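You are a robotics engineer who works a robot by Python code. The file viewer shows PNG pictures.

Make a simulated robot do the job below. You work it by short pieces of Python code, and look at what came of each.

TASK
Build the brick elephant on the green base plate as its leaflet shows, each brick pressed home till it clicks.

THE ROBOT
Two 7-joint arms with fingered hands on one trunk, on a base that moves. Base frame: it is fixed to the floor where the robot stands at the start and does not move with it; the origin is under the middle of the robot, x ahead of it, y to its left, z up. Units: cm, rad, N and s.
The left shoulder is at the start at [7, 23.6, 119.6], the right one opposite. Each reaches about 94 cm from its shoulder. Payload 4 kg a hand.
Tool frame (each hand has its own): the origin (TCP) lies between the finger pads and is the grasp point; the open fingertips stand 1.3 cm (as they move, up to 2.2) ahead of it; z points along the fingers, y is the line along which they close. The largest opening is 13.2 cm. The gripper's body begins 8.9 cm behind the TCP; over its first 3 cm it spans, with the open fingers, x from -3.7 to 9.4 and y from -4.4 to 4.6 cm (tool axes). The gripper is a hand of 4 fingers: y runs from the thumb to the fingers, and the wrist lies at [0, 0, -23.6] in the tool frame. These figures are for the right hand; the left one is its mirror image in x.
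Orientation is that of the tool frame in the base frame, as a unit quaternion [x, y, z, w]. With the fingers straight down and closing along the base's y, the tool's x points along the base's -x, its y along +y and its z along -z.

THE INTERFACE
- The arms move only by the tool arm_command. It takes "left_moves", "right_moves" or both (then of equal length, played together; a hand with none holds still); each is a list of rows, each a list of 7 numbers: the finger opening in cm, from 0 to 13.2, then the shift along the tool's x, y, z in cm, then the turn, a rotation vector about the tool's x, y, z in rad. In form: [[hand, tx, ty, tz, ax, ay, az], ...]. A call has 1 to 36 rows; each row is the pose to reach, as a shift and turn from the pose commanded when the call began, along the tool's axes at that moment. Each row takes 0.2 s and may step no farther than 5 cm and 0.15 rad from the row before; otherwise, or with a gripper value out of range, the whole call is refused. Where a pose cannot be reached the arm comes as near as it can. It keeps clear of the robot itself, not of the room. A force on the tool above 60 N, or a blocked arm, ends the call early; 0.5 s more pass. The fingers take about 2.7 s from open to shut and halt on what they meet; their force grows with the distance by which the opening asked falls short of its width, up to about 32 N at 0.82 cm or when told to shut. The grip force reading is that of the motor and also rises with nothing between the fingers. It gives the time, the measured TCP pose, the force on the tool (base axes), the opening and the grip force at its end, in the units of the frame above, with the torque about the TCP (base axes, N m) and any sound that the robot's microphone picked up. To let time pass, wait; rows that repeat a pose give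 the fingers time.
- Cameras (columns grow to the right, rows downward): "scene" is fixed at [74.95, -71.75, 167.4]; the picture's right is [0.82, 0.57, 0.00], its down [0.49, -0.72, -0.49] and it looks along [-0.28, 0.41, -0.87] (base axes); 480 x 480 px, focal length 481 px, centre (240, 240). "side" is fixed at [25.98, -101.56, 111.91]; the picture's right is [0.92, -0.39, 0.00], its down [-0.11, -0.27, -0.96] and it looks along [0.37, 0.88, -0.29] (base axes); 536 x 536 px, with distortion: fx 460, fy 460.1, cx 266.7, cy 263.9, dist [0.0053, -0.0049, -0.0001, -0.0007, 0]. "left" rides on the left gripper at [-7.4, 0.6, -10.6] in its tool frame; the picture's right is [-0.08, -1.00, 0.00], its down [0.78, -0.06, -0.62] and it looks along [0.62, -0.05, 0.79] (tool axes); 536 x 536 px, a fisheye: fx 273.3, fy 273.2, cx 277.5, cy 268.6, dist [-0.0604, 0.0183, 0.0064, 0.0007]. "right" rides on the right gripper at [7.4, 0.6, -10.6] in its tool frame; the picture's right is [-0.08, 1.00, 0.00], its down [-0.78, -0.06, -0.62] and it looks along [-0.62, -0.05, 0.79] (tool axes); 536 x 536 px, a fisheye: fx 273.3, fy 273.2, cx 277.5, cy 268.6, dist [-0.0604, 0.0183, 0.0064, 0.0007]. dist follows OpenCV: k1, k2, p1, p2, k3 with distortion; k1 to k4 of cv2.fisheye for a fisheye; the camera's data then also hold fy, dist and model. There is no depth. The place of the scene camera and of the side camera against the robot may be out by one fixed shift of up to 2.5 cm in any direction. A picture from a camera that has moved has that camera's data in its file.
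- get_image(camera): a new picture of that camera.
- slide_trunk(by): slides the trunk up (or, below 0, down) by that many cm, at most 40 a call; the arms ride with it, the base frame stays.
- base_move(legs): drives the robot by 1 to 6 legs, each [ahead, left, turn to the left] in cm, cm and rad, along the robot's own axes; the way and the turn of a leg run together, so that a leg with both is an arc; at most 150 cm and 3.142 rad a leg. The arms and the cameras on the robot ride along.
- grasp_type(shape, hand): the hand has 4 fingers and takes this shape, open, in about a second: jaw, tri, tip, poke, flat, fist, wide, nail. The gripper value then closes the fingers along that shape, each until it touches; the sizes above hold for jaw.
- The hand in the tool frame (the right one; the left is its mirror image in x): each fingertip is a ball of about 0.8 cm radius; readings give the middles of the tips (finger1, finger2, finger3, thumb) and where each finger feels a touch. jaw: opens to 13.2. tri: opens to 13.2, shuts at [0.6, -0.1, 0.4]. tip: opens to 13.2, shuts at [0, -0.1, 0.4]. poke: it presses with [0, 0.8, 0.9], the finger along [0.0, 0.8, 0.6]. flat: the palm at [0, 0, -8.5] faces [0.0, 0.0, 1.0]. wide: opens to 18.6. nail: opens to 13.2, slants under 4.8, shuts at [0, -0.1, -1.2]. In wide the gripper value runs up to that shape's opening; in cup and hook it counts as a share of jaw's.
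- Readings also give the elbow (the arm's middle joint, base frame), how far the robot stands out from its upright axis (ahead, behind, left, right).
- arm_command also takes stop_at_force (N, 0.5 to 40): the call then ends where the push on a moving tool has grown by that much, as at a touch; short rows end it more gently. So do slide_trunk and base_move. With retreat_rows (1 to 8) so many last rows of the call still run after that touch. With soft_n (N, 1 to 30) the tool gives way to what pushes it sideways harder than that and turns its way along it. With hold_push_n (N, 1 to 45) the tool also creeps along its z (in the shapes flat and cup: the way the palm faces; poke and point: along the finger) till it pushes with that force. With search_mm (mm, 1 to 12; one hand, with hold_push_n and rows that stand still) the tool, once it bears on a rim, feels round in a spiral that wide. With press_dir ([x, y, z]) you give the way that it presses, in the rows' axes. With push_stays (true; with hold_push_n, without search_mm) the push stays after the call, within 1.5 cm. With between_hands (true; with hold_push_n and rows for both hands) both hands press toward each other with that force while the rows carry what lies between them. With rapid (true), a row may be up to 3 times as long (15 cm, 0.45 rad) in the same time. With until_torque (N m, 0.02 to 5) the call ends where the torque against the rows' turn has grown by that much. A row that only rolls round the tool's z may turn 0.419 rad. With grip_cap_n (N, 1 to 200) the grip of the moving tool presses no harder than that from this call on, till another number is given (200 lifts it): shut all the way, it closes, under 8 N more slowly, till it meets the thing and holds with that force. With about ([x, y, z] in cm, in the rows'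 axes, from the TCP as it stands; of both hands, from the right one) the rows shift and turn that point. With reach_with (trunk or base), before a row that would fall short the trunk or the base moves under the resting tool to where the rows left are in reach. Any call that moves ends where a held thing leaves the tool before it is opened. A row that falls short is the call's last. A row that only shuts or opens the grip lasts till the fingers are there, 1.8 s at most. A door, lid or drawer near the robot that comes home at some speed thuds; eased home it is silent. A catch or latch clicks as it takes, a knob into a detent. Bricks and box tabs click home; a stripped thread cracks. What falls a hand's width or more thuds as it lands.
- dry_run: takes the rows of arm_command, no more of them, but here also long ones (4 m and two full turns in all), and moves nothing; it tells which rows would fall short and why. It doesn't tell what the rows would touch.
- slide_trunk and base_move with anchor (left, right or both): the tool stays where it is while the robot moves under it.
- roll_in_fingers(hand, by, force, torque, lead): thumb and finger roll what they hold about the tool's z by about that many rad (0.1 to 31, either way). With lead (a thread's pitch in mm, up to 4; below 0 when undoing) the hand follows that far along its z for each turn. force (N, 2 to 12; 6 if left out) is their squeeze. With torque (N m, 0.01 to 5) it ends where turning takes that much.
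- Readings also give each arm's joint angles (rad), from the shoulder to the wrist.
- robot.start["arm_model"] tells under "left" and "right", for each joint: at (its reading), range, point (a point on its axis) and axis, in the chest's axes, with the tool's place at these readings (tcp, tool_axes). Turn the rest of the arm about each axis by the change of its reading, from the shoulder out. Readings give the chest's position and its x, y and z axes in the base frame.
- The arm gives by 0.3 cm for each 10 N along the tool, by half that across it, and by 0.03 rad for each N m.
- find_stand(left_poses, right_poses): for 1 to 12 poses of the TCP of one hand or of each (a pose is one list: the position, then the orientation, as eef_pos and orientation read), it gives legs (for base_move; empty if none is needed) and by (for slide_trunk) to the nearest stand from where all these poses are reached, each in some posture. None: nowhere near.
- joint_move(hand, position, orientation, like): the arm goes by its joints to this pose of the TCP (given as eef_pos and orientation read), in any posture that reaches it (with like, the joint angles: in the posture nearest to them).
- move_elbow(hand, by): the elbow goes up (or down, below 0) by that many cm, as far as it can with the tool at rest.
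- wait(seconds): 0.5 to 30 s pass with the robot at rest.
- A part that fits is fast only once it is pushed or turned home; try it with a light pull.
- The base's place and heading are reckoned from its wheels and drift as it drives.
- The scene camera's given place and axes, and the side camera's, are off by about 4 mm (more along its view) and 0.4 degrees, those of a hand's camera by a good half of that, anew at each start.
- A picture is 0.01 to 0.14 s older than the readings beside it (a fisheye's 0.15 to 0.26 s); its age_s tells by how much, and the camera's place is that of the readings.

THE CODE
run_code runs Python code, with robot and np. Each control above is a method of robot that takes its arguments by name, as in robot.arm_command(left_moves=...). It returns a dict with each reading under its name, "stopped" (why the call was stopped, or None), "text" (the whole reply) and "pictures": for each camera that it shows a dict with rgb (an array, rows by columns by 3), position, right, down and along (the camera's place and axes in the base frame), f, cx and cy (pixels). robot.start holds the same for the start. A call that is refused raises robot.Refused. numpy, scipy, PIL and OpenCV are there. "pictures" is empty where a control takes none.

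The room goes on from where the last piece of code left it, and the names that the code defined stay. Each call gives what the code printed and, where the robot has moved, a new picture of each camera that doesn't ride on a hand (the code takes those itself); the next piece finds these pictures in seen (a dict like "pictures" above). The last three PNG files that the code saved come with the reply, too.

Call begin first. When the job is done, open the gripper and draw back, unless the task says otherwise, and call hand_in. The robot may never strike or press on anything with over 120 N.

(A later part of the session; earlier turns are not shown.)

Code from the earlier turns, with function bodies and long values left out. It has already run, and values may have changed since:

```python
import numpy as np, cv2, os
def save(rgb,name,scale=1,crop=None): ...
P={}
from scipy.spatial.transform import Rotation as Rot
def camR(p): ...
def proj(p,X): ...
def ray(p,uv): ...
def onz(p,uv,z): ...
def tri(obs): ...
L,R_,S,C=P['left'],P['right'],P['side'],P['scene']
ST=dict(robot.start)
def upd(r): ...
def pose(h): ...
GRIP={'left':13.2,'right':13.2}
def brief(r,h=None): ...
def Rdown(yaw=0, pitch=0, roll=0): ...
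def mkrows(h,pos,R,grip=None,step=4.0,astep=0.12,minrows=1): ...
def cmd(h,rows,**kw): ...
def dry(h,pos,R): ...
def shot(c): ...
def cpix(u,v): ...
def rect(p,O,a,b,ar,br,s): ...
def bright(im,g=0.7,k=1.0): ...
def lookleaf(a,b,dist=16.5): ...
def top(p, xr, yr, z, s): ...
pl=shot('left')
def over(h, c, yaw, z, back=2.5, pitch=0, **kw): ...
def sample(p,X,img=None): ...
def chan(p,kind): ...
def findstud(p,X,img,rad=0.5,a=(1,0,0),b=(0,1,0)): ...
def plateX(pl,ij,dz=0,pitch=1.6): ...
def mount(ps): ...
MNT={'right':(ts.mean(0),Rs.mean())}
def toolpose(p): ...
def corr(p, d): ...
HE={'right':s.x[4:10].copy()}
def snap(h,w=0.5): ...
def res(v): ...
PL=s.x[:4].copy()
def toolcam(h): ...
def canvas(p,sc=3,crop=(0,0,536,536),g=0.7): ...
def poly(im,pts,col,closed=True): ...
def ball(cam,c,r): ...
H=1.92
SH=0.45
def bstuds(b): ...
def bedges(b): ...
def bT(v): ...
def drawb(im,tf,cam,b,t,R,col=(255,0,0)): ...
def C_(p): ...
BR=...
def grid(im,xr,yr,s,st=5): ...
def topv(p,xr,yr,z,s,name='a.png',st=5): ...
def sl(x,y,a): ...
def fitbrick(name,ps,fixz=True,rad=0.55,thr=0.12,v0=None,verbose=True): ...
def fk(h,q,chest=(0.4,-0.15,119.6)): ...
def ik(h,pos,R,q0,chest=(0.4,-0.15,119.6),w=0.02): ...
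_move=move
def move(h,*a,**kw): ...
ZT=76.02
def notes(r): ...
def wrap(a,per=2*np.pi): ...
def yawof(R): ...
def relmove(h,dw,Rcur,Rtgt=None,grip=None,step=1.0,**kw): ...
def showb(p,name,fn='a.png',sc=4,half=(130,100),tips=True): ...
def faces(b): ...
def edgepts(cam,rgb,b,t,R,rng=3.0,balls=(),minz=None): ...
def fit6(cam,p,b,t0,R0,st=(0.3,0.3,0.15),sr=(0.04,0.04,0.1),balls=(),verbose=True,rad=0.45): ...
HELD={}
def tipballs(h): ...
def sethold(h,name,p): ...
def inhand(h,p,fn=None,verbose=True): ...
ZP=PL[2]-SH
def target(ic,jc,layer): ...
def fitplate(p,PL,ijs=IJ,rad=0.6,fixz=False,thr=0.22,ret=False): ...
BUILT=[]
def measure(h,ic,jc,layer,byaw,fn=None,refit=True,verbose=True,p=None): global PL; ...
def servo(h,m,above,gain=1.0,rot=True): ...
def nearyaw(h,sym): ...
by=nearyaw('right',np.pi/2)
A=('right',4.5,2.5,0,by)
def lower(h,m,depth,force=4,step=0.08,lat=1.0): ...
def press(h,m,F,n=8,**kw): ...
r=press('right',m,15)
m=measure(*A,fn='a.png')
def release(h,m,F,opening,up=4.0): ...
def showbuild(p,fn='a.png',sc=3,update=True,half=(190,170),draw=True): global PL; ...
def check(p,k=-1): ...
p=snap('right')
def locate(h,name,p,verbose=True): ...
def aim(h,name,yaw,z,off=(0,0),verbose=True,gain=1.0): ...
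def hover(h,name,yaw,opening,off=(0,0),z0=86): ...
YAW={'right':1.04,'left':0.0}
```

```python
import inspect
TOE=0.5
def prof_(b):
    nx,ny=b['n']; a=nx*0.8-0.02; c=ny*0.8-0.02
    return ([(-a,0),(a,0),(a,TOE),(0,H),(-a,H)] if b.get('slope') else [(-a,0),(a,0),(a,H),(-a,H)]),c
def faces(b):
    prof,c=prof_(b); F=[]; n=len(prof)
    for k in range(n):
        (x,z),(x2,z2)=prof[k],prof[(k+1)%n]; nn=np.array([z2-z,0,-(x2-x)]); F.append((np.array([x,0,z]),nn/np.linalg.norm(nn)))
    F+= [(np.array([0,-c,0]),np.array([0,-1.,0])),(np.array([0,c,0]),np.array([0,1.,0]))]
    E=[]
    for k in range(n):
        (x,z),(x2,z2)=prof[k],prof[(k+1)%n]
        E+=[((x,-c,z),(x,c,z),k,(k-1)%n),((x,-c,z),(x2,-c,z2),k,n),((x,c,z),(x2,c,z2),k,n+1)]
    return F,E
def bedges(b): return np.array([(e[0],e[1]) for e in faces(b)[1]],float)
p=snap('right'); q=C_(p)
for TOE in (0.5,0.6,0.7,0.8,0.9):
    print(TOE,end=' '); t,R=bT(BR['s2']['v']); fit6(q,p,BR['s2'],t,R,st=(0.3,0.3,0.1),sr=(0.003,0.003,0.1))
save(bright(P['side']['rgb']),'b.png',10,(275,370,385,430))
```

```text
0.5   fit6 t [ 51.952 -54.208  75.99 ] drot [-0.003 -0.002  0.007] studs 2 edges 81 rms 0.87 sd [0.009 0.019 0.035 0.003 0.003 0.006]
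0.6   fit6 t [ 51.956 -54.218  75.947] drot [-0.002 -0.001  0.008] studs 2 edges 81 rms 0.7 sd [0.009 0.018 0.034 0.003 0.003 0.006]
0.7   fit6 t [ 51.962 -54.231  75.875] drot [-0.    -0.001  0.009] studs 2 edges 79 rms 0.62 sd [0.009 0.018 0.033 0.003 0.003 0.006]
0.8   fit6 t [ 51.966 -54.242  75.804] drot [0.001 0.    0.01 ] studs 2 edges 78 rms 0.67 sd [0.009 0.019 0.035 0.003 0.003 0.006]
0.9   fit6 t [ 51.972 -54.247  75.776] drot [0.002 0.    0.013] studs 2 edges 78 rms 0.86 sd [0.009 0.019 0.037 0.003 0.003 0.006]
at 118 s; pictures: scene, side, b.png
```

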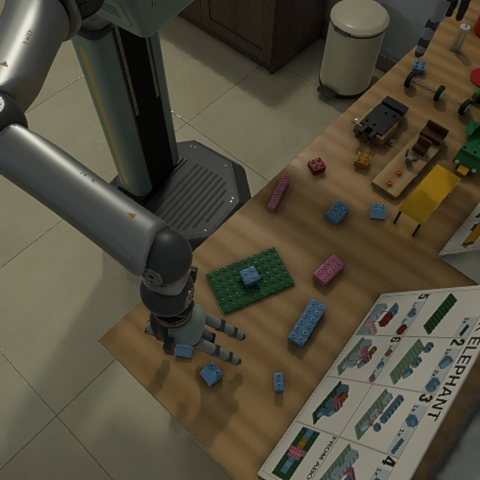

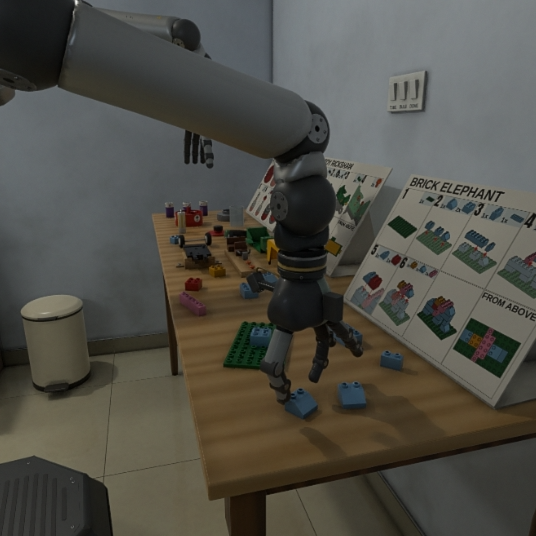

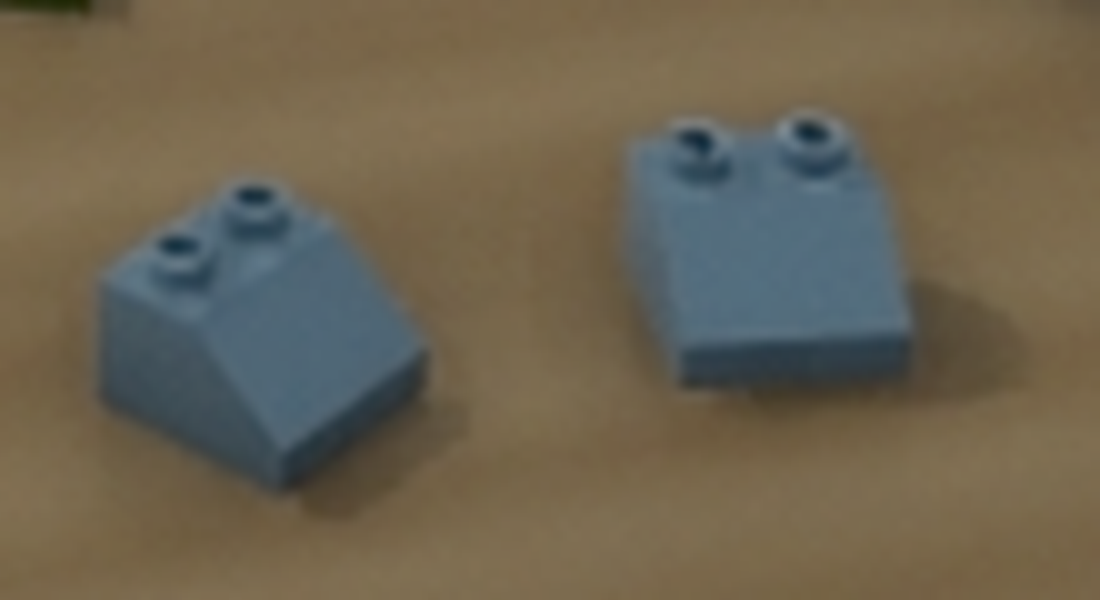

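```python
TOE=0.65; GZ=1.85
def grab(h,name,yaw,width,off=(0,0),lift=6,gz=None,shut=None):
    gz=GZ if gz is None else gz
    aim(h,name,yaw,ZT+2.6,off); aim(h,name,yaw,ZT+gz,off)
    for k in range(2):
        p0=snap(h); q,t=locate(h,name,p0,False); R=bT(BR[name]['v'])[1]
        g=q['Rt'].inv().apply(t+R.apply([off[0],off[1],0])-q['pt']); print('  grip point in tool',g,'F',ST[h+'_mean force'])
        if abs(g[0])<0.1 and abs(g[1]+0.06)<0.15 and abs(g[2]-0.04-gz)<0.15 or k==1: break
        aim(h,name,yaw,ZT+gz,off,verbose=False)
    HELD[h]=dict(name=name,t=q['Rt'].inv().apply(t-q['pt']),R=q['Rt'].inv()*R)
    r=cmd(h,[[width+0.3,0,0,0,0,0,0],[width-0.3,0,0,0,0,0,0]])
    r=cmd(h,[[max(0,width-1.1) if shut is None else shut,0,0,0,0,0,0]]*2); brief(r,h); notes(r); print(r[h+'_fingertips'])
    r=relmove(h,np.array([0,0,lift]),q['Rt'],step=1.0); brief(r,h)
    p=snap(h); inhand(h,p,'a.png')
grab('right','s2',-1.14,3.2,(-0.4,0))
```

```text
s2 [ 51.953 -54.2    76.02   -1.132] z 75.94 edges 82
   aim d [ 0.004 -0.026 -1.331] dyaw 0.009
   s2 [ 51.979 -54.055  76.02   -1.139] z 75.97 edges 83
   aim d [ 0.111  0.005 -0.746] dyaw -0.005
  grip point in tool [ 0.089 -0.068  1.966] F [0.24, 0.05, -0.22]
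right t 123.1 pos [51.89, -54.06, 77.9] q [0.537, 0.844, 0.002, 0.0] F [0.4, -0.5, -0.3] M [0.02, 0.02, -0.01] gap 2.85 gf 30.3 stopped None
  >> right_touch: [-, [0.0, 1.54, 0.38], -, [0.0, -1.65, 0.24]]
[[2.27, 8.47, 0.07], [-0.04, 1.95, 0.39], [-2.32, 8.12, 0.3], [-0.04, -2.2, 0.28]]
right t 124.9 pos [51.93, -53.97, 83.83] q [0.536, 0.844, 0.002, 0.0] F [0.1, 0.5, 0.1] M [0.0, -0.01, 0.02] gap 2.86 gf 29.8 stopped None
  fit6 t [-0.293 -0.007  1.835] drot [ 0.012  0.003 -0.002] studs 2 edges 53 rms 0.58 sd [0.023 0.01  0.037 0.007 0.005 0.008]
  in hand: up axis in tool [-0.002  0.015 -1.   ] x axis [-1.     0.001  0.002]
at 125 s; pictures: scene, side, a.png
```

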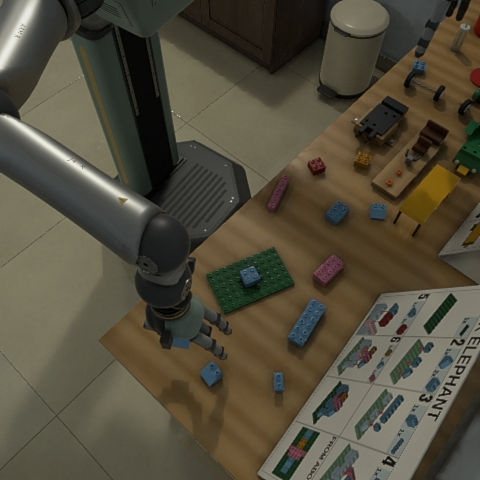

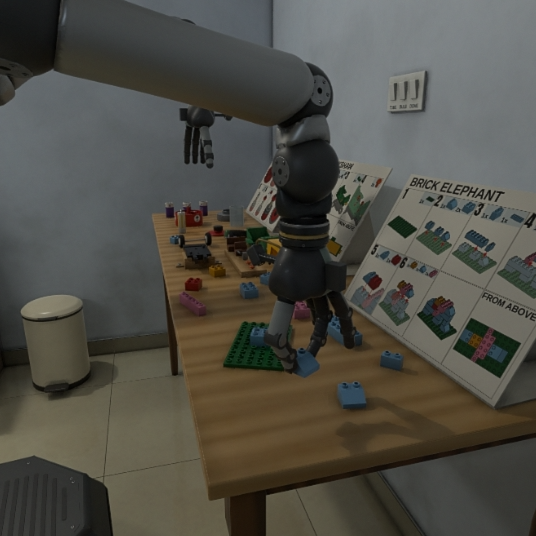

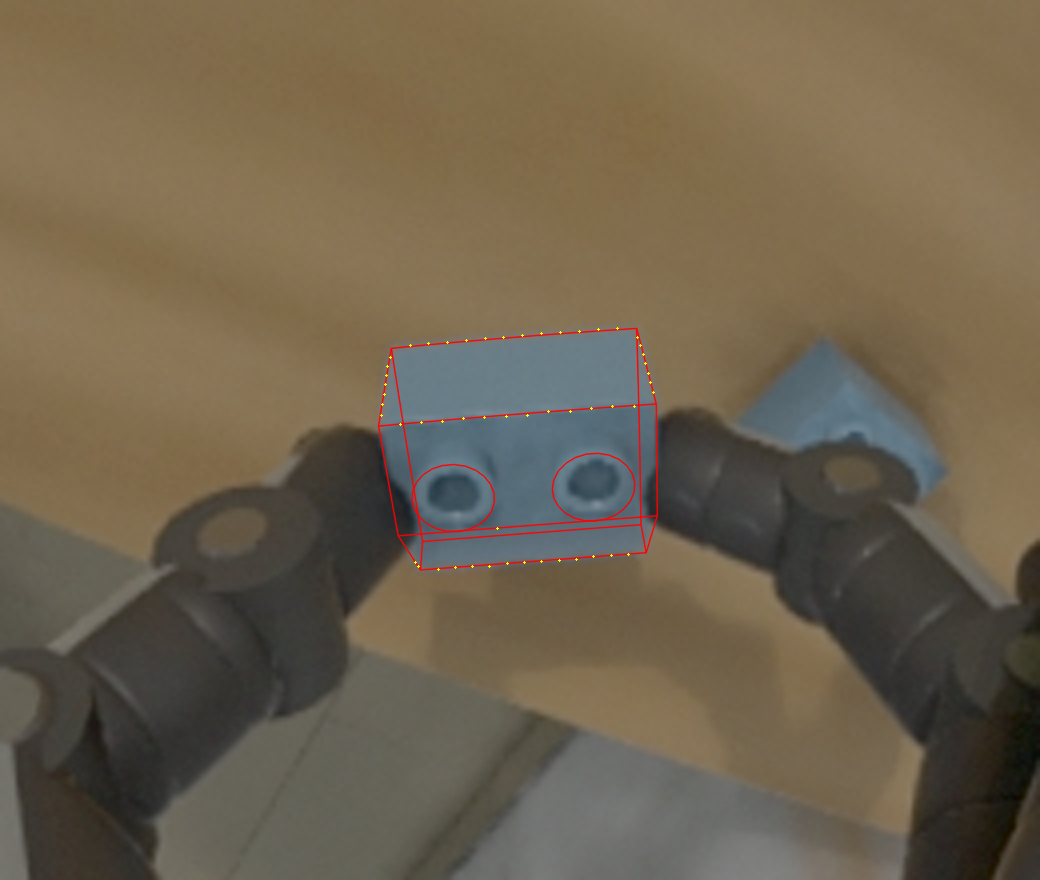

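```python
def carry(h,ic,jc,layer,by,yaw,above=3.5,zc=None):
    d=HELD[h]; tg=target(ic,jc,layer); Rt=Rdown(yaw)
    goal=tg+[0,0,above]-Rt.apply(d['t'])
    top_=ZP+SH+H*(1+max([b[3] for b in BUILT]+[-1]))
    zc=max(goal[2],top_+d['t'][2]+2.5,84) if zc is None else zc
    p0,R0=pose(h)
    if p0[2]<zc-0.5: move(h,[p0[0],p0[1],zc],R0,verbose=False)
    y0=YAW[h]; n=int(np.ceil(abs(yaw-y0)/1.6)) or 1; p0=pose(h)[0]; c=np.array([goal[0],goal[1],max(zc,goal[2])])
    for k in range(1,n+1): r=_move(h,p0+(c-p0)*k/n,Rdown(y0+(yaw-y0)*k/n),verbose=(k==n),step=3,astep=0.1)
    notes(r); YAW[h]=yaw; print(ST[h+'_joint angles'])
def align(A,hs=(2.0,0.9,0.7),fn='a.png'):
    h=A[0]
    for a in hs:
        m=measure(*A); 
        if abs(m['er'][2])>0.3 or np.linalg.norm(m['err'][:2])>1.5: print('LARGE ERROR'); return m
        servo(h,m,a)
    m=measure(*A,fn=fn); return m
carry('right',7.5,2.5,0,0,PL[3])
A=('right',7.5,2.5,0,0.0)
m=align(A)
```

```text
right t 130.7 pos [56.48, -30.94, 83.88] q [-0.493, 0.87, 0.001, -0.002] F [0.0, 0.4, 0.4] M [-0.01, 0.0, -0.01] gap 2.86 gf 30.5 stopped None
  >> right_touch: [-, [-0.03, 1.62, 0.3], -, [0.08, -1.62, 0.33]]
[1.913, 0.737, -2.211, 1.62, -1.154, 0.229, -0.185]
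  err(i,j,z) [ 0.267 -0.002  5.561] rot [-0.021 -0.006 -0.   ] | plate [-0.054 -0.123  0.026  0.001] 49 0.1 | in hand [-0.303 -0.01   1.846] F [0.02, -0.05, 0.24]
  err(i,j,z) [ 0.076 -0.198  2.087] rot [-0.005  0.003 -0.003] | plate [ 0.023 -0.065 -0.028  0.001] 40 0.15 | in hand [-0.293 -0.012  1.837] F [0.32, 0.08, -0.16]
  err(i,j,z) [-0.082  0.072  0.841] rot [ 0.002 -0.015 -0.002] | plate [-0.122 -0.024 -0.12  -0.001] 40 0.15 | in hand [-0.314 -0.015  1.857] F [0.28, 0.19, 0.36]
  err(i,j,z) [-0.057  0.039  0.843] rot [-0.    -0.004  0.006] | plate [-0.109 -0.009 -0.054  0.001] 40 0.14 | in hand [-0.319 -0.015  1.864] F [-0.06, 0.14, -0.45]
at 135 s; pictures: scene, side, a.png
```

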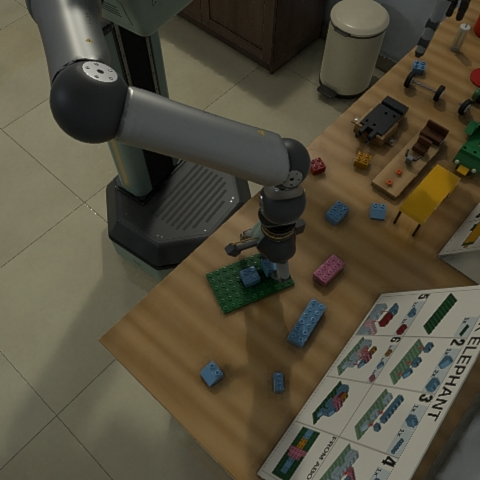

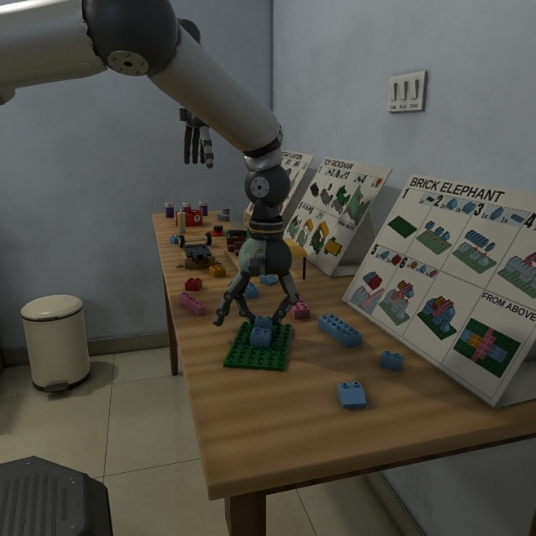

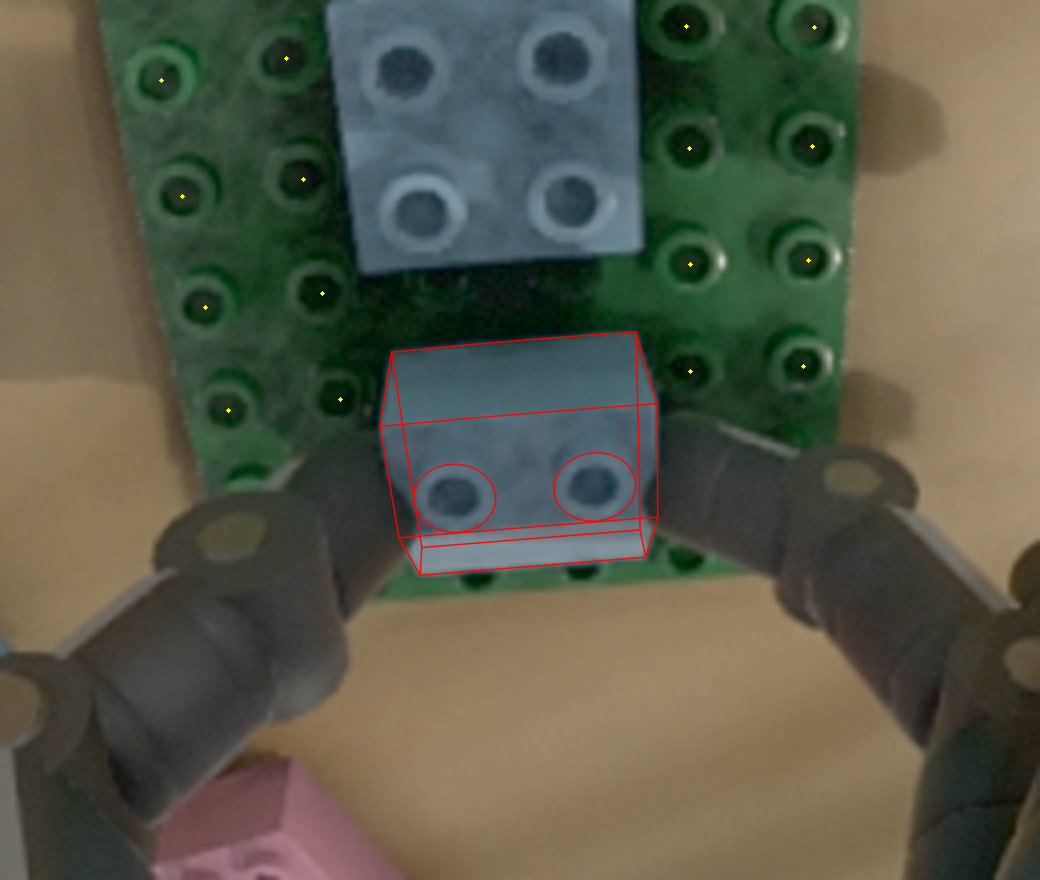

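```python
def seat(A,m,F=15,fn='a.png'):
    h=A[0]
    lower(h,m,m['err'][2]+0.25)
    m=measure(*A,fn=fn)
    if m['err'][2]>0.40 or np.linalg.norm(m['err'][:2])>0.15: print('NOT ENTERED?'); return m,None
    r=press(h,m,F)
    m=measure(*A,fn=fn)
    return m,r.get('heard')
m,heard=seat(A,m); print(heard)
```

```text
right t 137.7 pos [56.22, -31.07, 78.77] q [-0.497, 0.867, 0.007, -0.013] F [0.1, 0.5, 0.3] M [0.02, -0.05, 0.01] gap 2.86 gf 29.9 stopped stopped in row 9 (right hand): the force on the tool changed by as much as was asked; the commanded pose now lies on the row's line, as far along as the tool got
  >> right_touch: [-, [-0.01, 1.66, 0.45], -, [-0.02, -1.61, 0.32]]
  >> stopped in row 9 (right hand): the force on the tool changed by as much as was asked; the commanded pose now lies on the row's line, as far along as the tool got
  err(i,j,z) [ 0.01  -0.013  0.402] rot [ 0.003 -0.022  0.004] | plate [-0.109 -0.038 -0.18   0.001] 40 0.14 | in hand [-0.345 -0.015  1.86 ] F [0.08, 0.11, 0.39]
NOT ENTERED?
None
at 138 s; pictures: scene, side, a.png
```

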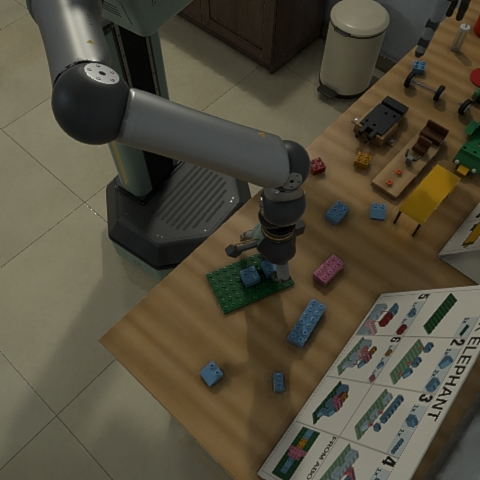

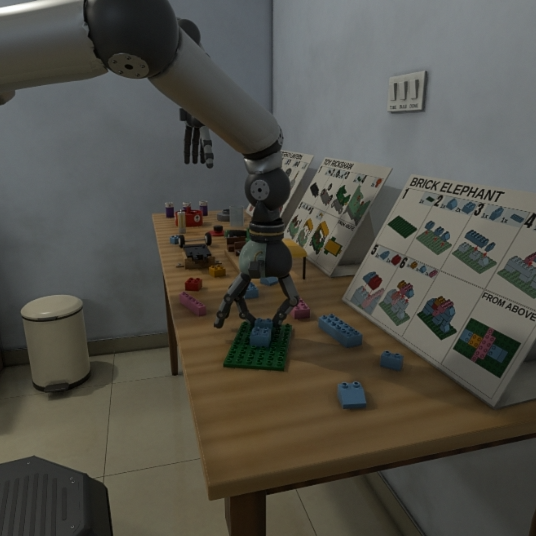

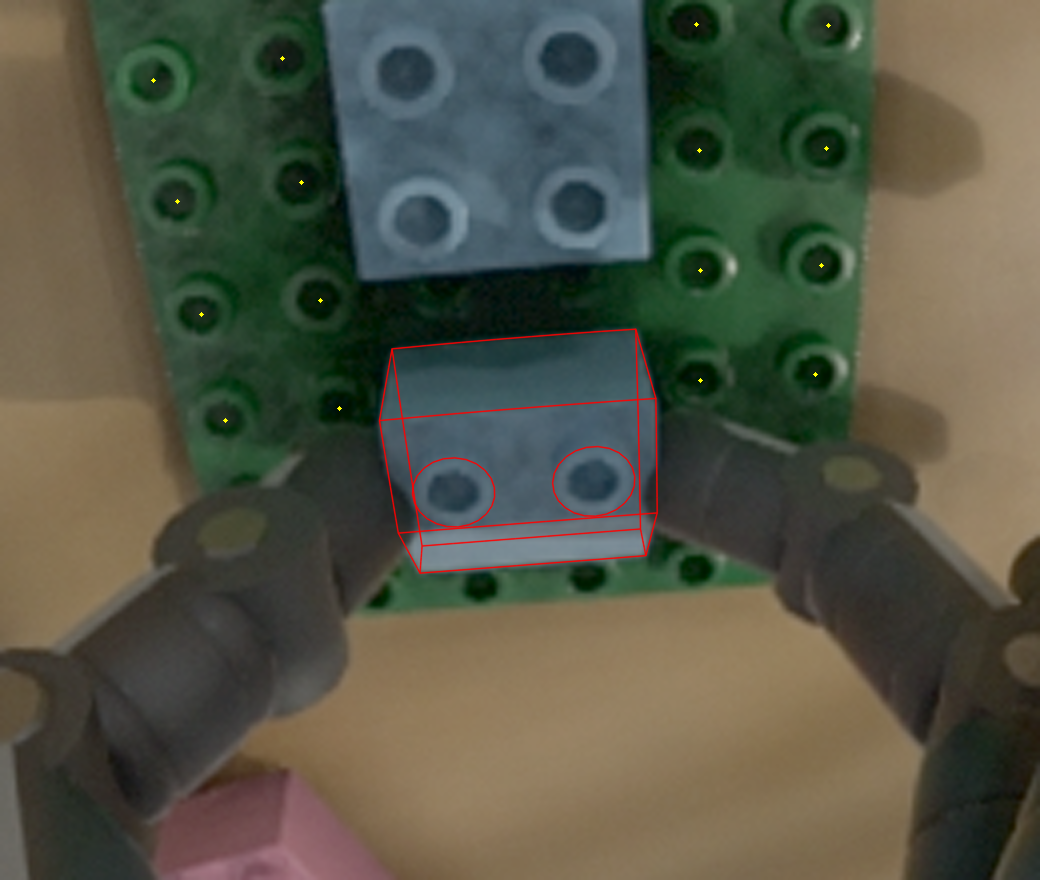

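```python
r=press('right',m,15); m=measure(*A,fn='a.png')
```

```text
right t 140.2 pos [56.34, -31.08, 78.42] q [-0.496, 0.868, 0.002, -0.011] F [-1.4, -2.1, 15.9] M [-0.06, -0.12, -0.02] gap 2.87 gf 31.2 stopped None
  >> right_touch: [-, [-0.01, 1.61, 0.4], -, [0.03, -1.68, 0.39]]
  mean F [-1.04, -1.57, 12.57]
  err(i,j,z) [ 0.032 -0.022  0.098] rot [ 0.002 -0.017  0.001] | plate [ 0.01  -0.071 -0.036  0.002] 40 0.13 | in hand [-0.35   0.007  1.821] F [-2.05, -1.74, 16.35]
at 141 s; pictures: scene, side, a.png
```

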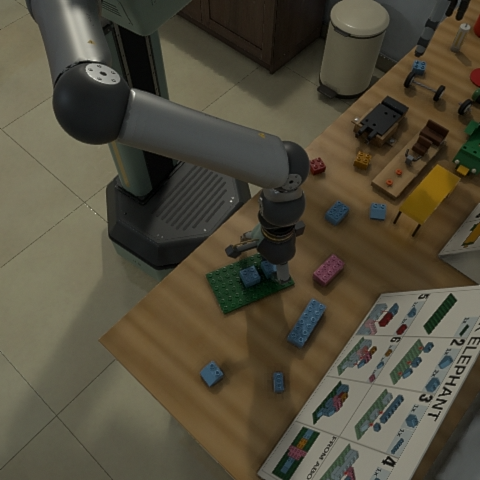

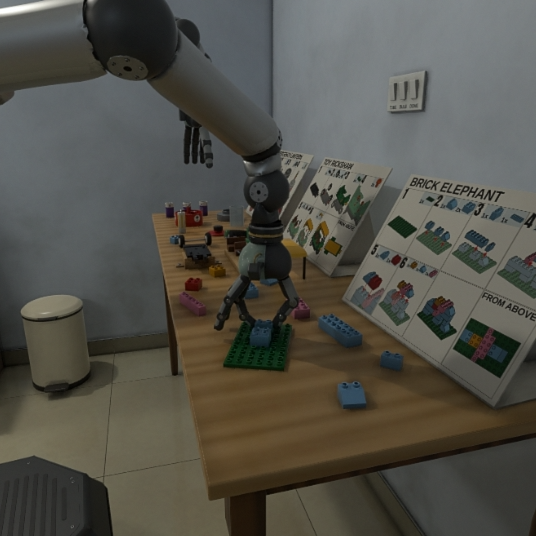

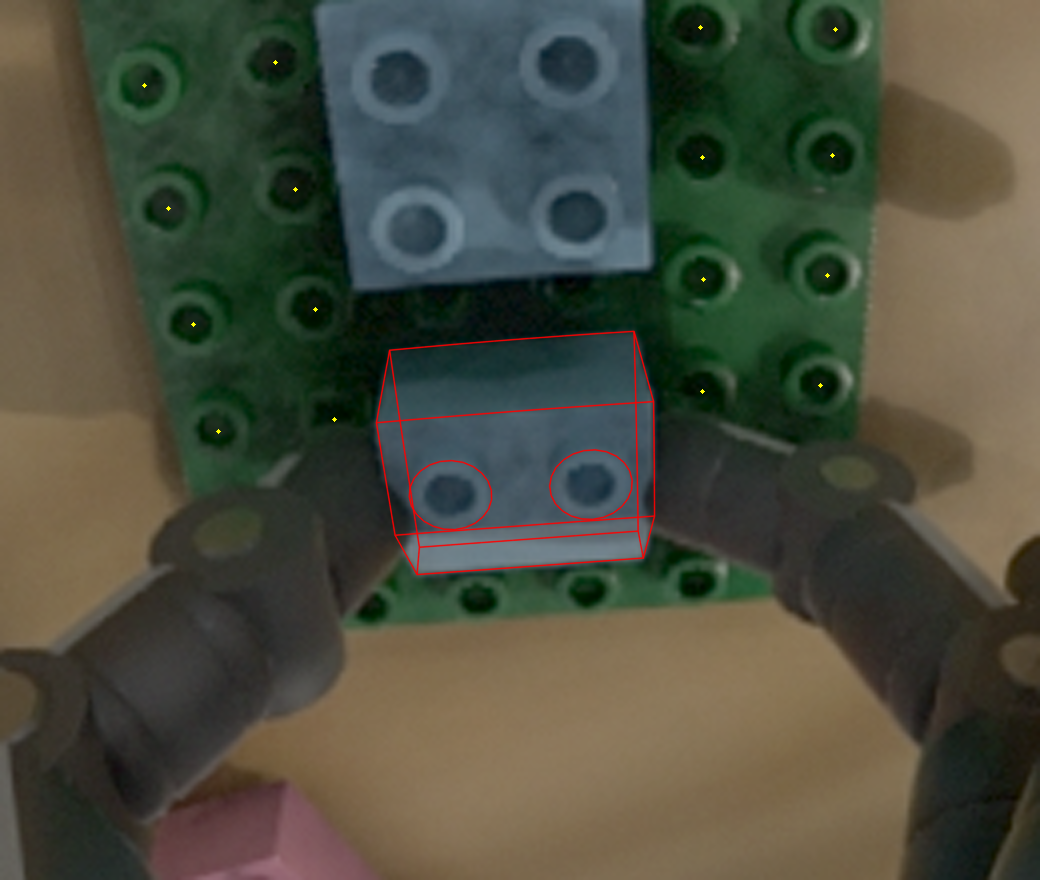

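```python
r=press('right',m,22); m=measure(*A,fn='a.png'); print(ST['right_fingertips'])
```

```text
right t 142.5 pos [56.35, -31.11, 78.28] q [-0.496, 0.868, 0.001, -0.01] F [-2.1, -4.7, 22.7] M [-0.19, -0.16, -0.01] gap 2.98 gf 32.1 stopped None
  >> right_touch: [-, [0.02, 1.66, 0.36], -, [0.13, -1.69, 0.5]]
  >> heard: click
  mean F [-2.38, -2.88, 20.72]
  err(i,j,z) [ 0.012 -0.03   0.1  ] rot [-0.011 -0.019 -0.   ] | plate [-0.042  0.02   0.049  0.002] 38 0.12 | in hand [-0.323  0.085  1.756] F [-2.09, -4.07, 22.67]
[[2.35, 7.78, 0.46], [-0.06, 2.13, 0.41], [-2.3, 7.74, 0.42], [0.01, -2.09, 0.17]]
at 143 s; pictures: scene, side, a.png
```

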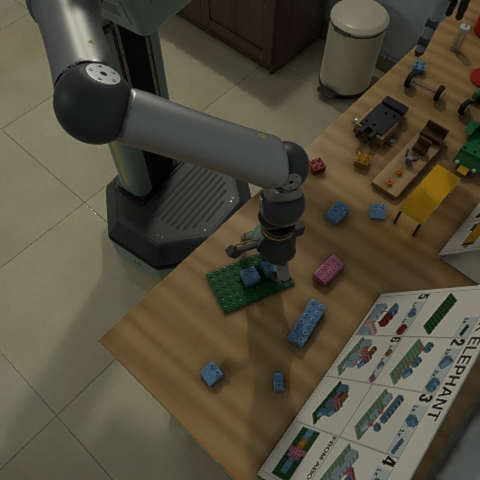

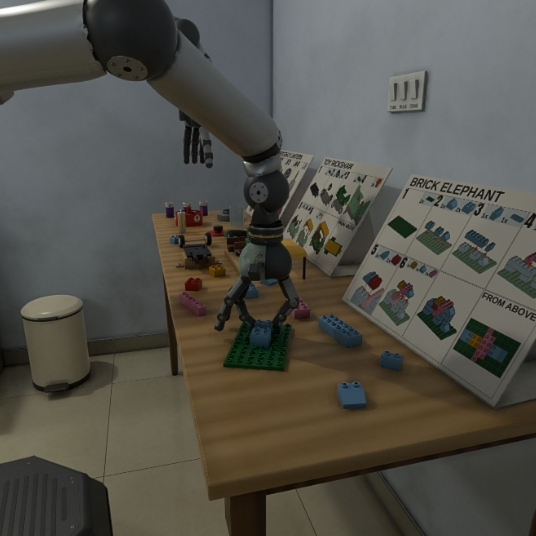

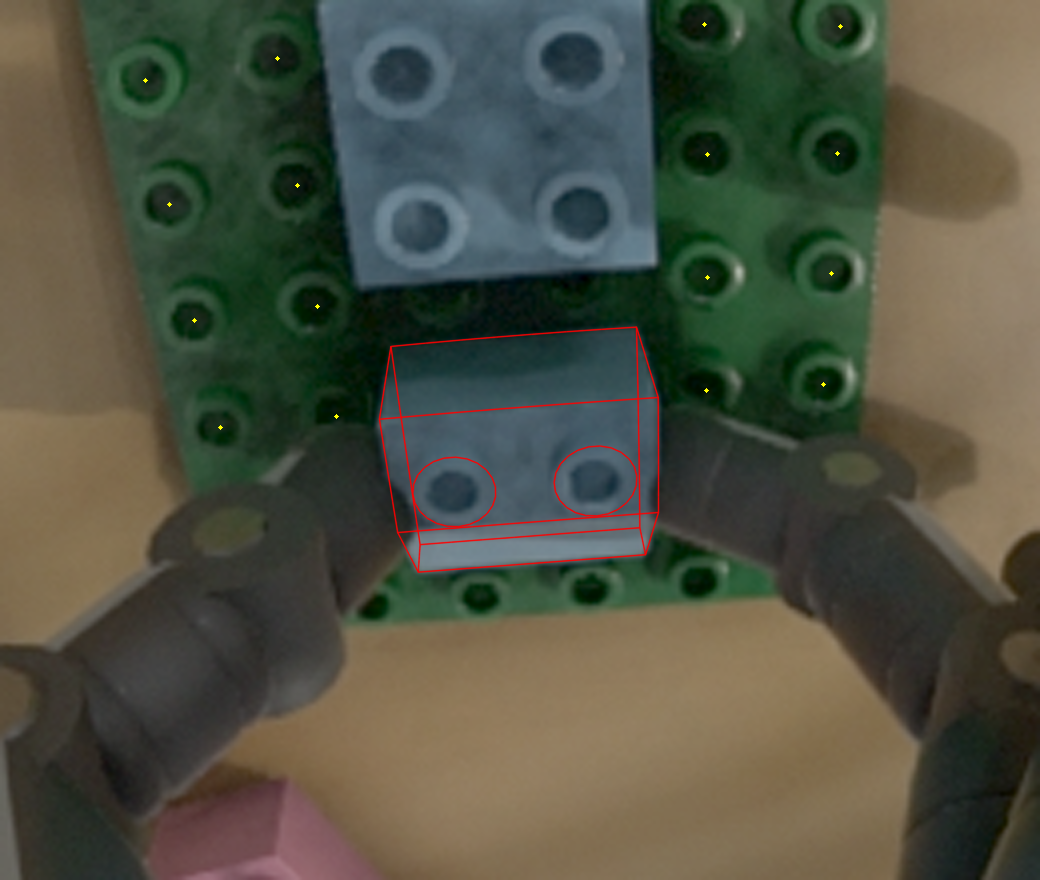

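```python
release('right',m,22,4.6)
BUILT.append(('s2',7.5,2.5,0,0.0))
p=snap('right'); showbuild(p); check(p); check(p,0)
over('right',PL,PL[3]-1.57,84,0); YAW['right']=PL[3]-1.57
p=snap('right'); showbuild(p,'b.png',4,half=(150,110)); check(p); check(p,0)
```

```text
eased F [0.6, -1.6, 11.2]
  open F [-0.5, 0.6, -0.2] 4.61
  >> right_touch: [-, -, -, [0.46, -3.7, 1.25]]
right t 147.7 pos [56.09, -31.01, 81.91] q [-0.497, 0.868, 0.009, -0.014] F [-0.3, 0.1, -0.3] M [0.0, -0.01, 0.01] gap 4.62 gf 0.1 stopped None
  plate [ 54.178 -34.863  76.893   1.023] [ 0.135  0.004 -0.098 -0.011] 45 0.14
  check s2 [-0.001 -0.03   0.109] [-0.017 -0.014  0.   ]
  check b22a [ 0.009 -0.042  0.054] [-0.015 -0.011 -0.004]
right t 151.4 pos [54.39, -34.84, 83.99] q [0.272, 0.962, -0.002, -0.001] F [0.1, 0.3, 0.7] M [-0.03, 0.0, 0.02] gap 4.62 gf 0.1 stopped None
  plate [ 54.159 -34.894  76.971   1.025] [-0.019 -0.031 -0.021  0.002] 41 0.08
  check s2 [-0.003 -0.045  0.055] [-0.028 -0.002  0.001]
  check b22a [-0.009 -0.042  0.029] [-0.019  0.003 -0.001]
at 152 s; pictures: scene, side, a.png, b.png
```

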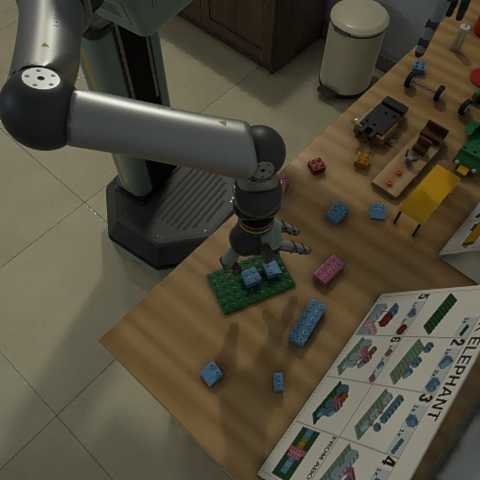

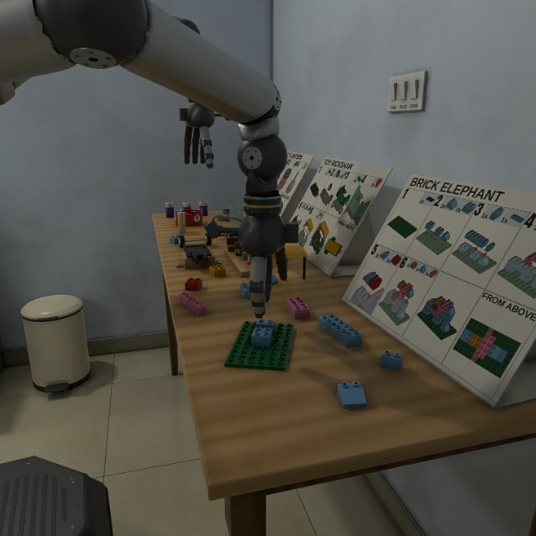

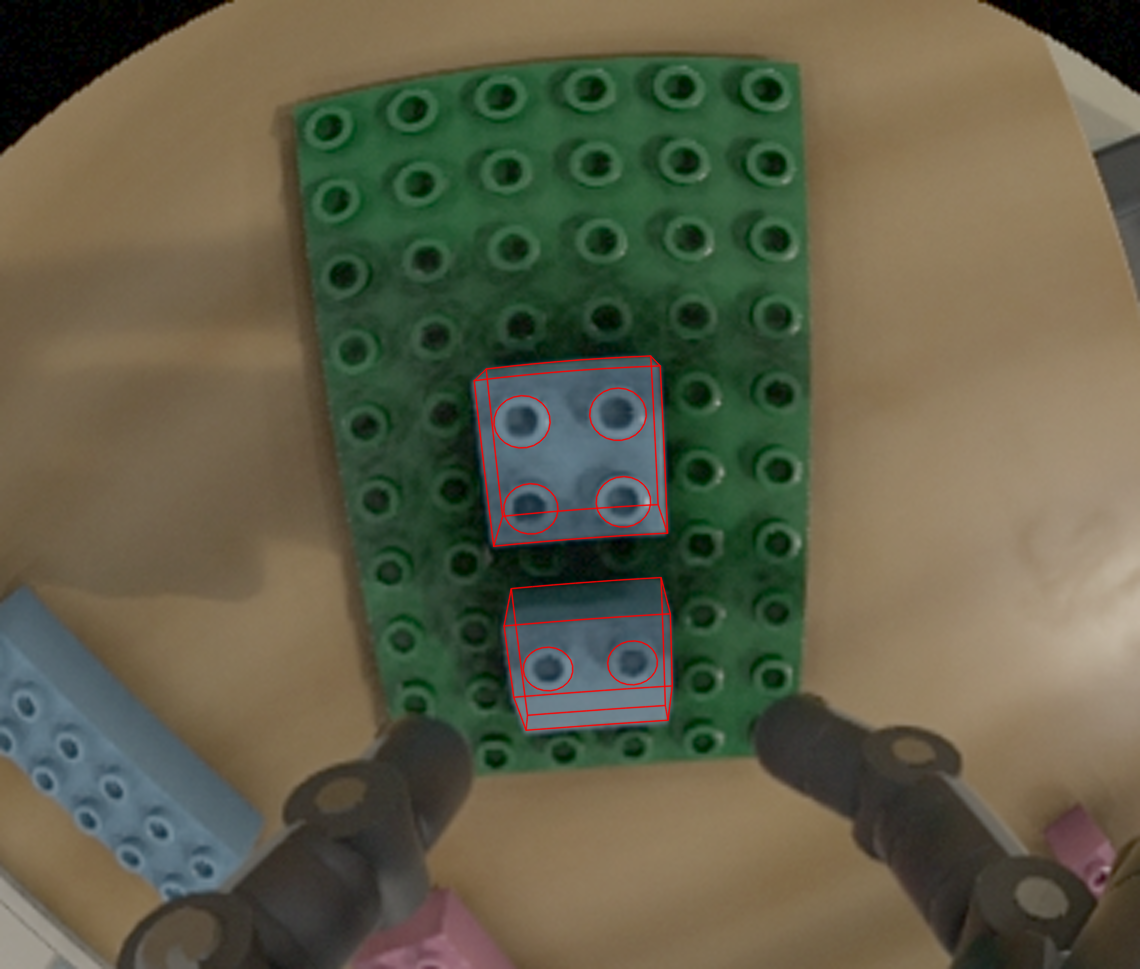

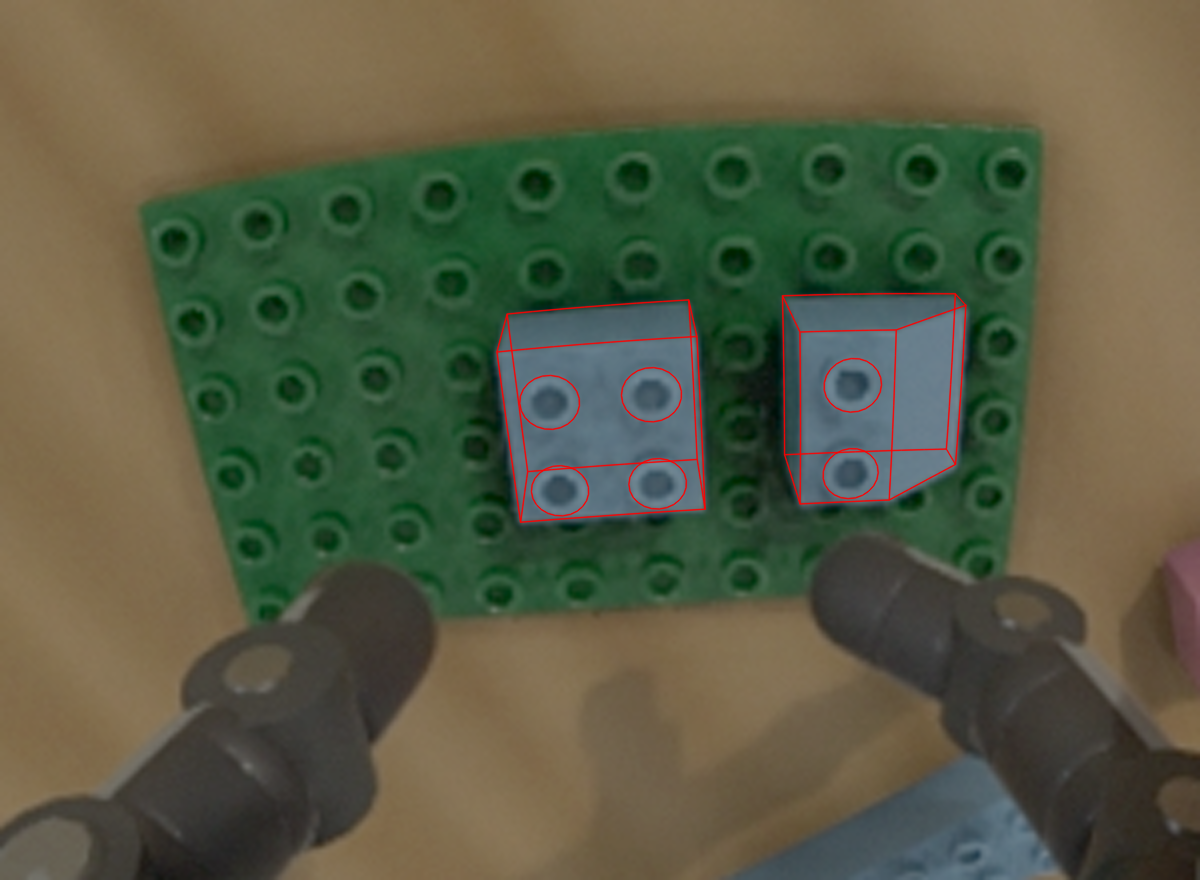

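```python
GZ=1.97
print('tube base',onz(pl,(150/2,297/2),76),onz(C,(455,50),76))
print('tube top',tri([(pl,(95/2,325/2)),(C,(465,27))]))
print('roof corners',tri([(pl,(984/2,229/2)),(C,(421,222))]),tri([(pl,(772/2,131/2)),(C,(438,165))]))
r=upd(robot.grasp_type(shape='tip',hand='left')); print(r['left_fingertips'])
move('left',[57,40,98],Rdown(1.5),grip=4.6)
print(ST['left_joint angles'])
LP=[snap('left')]
save(bright(LP[0]['rgb']),'a.png',2)
```

```text
tube base [[61.078 56.728 76.   ]] [[60.779 55.43  76.   ]]
tube top (array([60.134, 60.996, 79.544]), [1.0, 0.6])
roof corners (array([74.307, -6.932, 81.4  ]), [12.6, 9.9]) (array([73.275, 10.441, 80.401]), [0.7, 0.5])
[[-2.33, 10.08, -1.11], [0.04, 7.33, 0.52], [2.32, 10.12, -1.06], [-0.08, -7.52, 0.39]]
left t 155.9 pos [56.98, 39.86, 98.04] q [-0.679, 0.734, -0.001, 0.0] F [-0.9, 0.6, 0.4] M [0.02, -0.01, -0.03] gap 4.59 gf 0.1 stopped None
[2.234, 0.808, -2.311, 1.485, -1.381, 0.456, -1.093]
at 156 s; pictures: scene, side, a.png
```

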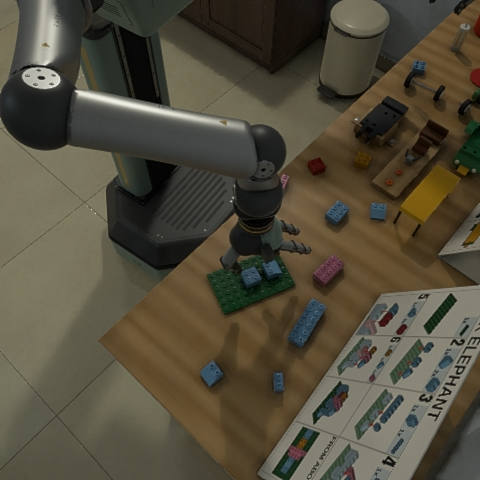

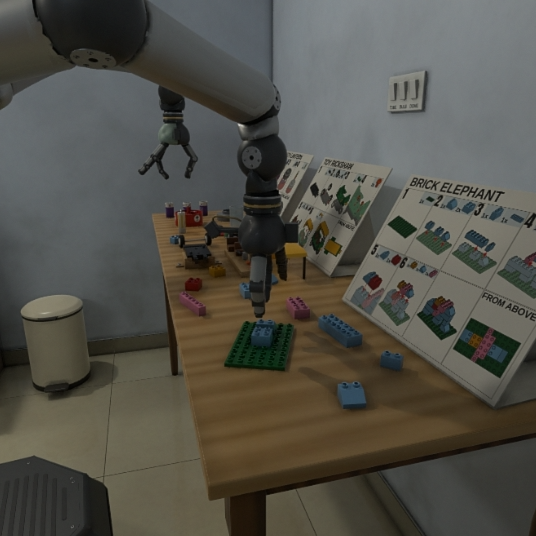

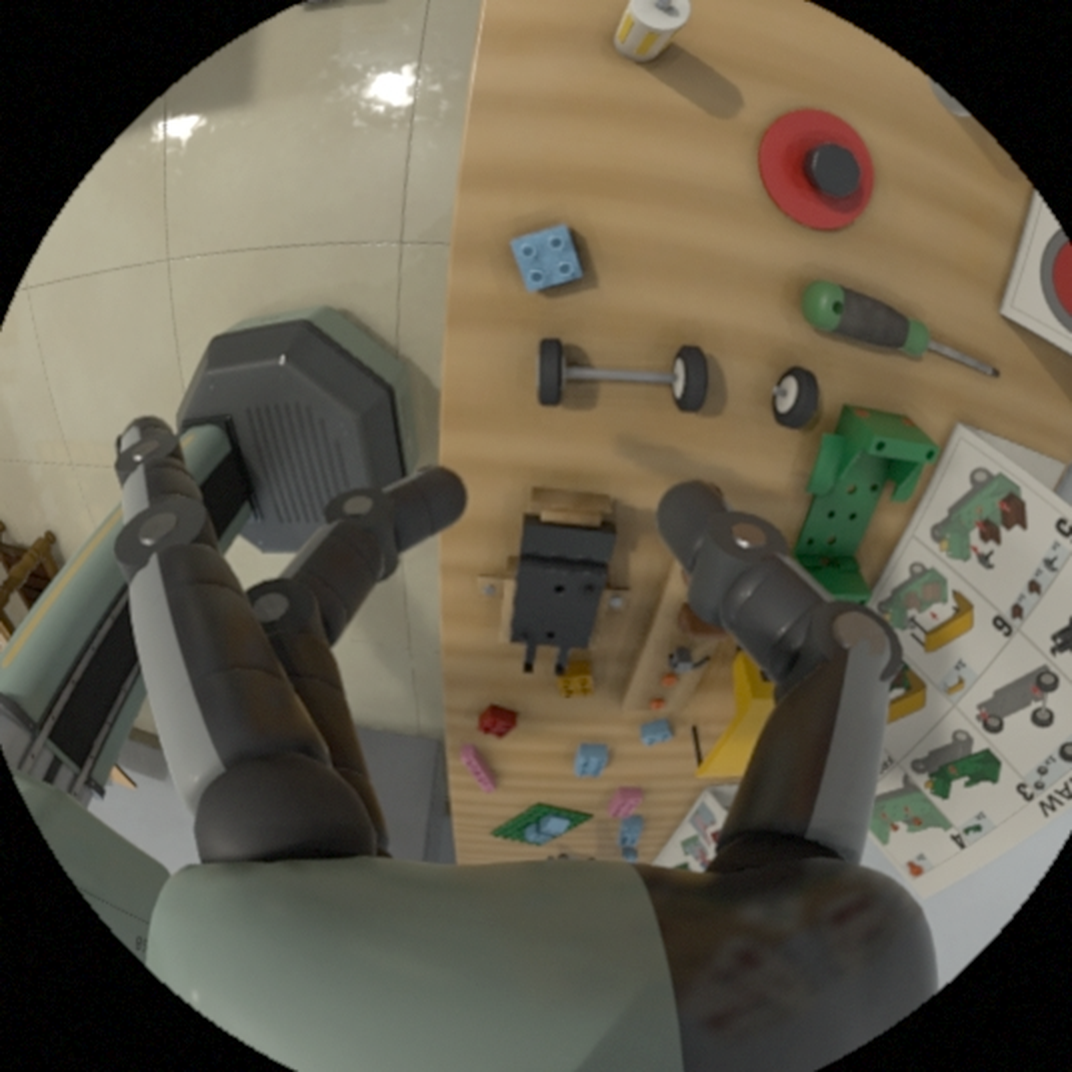

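```python
pl['hand']='left'
MNT['left']=(np.array([-7.32,0.59,-10.55]),mount(LP)[1].mean()); print(mount(LP)[0],MNT['left'][1].as_matrix().T)
HE['left']=np.zeros(6)
cs=onz(C_(LP[0]),np.array([[526,250],[556,243],[565,268],[536,275]])/2,ZT+2.37); print(cs)
BR['b22b']['v']=np.array([*cs.mean(0)[:2],ZT,0.25])
BR['b22b']['v']=fitbrick('b22b',LP)
YAW['left']=1.5
hover('left','b22b',1.82,5.0,z0=88)
p=snap('left'); im,tf=canvas(p,3,(110,110,460,340),0.55)
for c in ST['left_fingertips']: poly(im,tf(ball(toolcam('left'),c,0.8)),(255,0,0))
save(im,'b.png')
```

```text
[[ -7.34    0.533 -10.641]] [[-0.08  -0.997  0.   ]
 [ 0.784 -0.063 -0.618]
 [ 0.616 -0.049  0.787]]
[[55.525 43.223 78.39 ]
 [57.151 43.617 78.39 ]
 [57.643 42.142 78.39 ]
 [56.054 41.733 78.39 ]]
b22b [56.561 42.675 76.02   0.3  ] n 4 med 0.06 max 0.1
left t 157.6 pos [56.59, 42.98, 87.78] q [0.791, -0.611, -0.004, 0.001] F [-0.1, 0.2, -0.3] M [0.01, -0.03, 0.02] gap 4.96 gf 0.1 stopped None
[2.04, 0.883, -2.32, 1.468, -1.229, 0.326, -0.787]
   b22b [56.58  42.994 76.02   0.304] z 76.09 edges 70
   aim d [-0.062 -0.331 -7.184] dyaw 0.052
   b22b [56.584 42.889 76.02   0.3  ] z 76.06 edges 68
   aim d [ 0.     0.298 -0.623] dyaw -0.003
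at 162 s; pictures: scene, side, a.png, b.png
```

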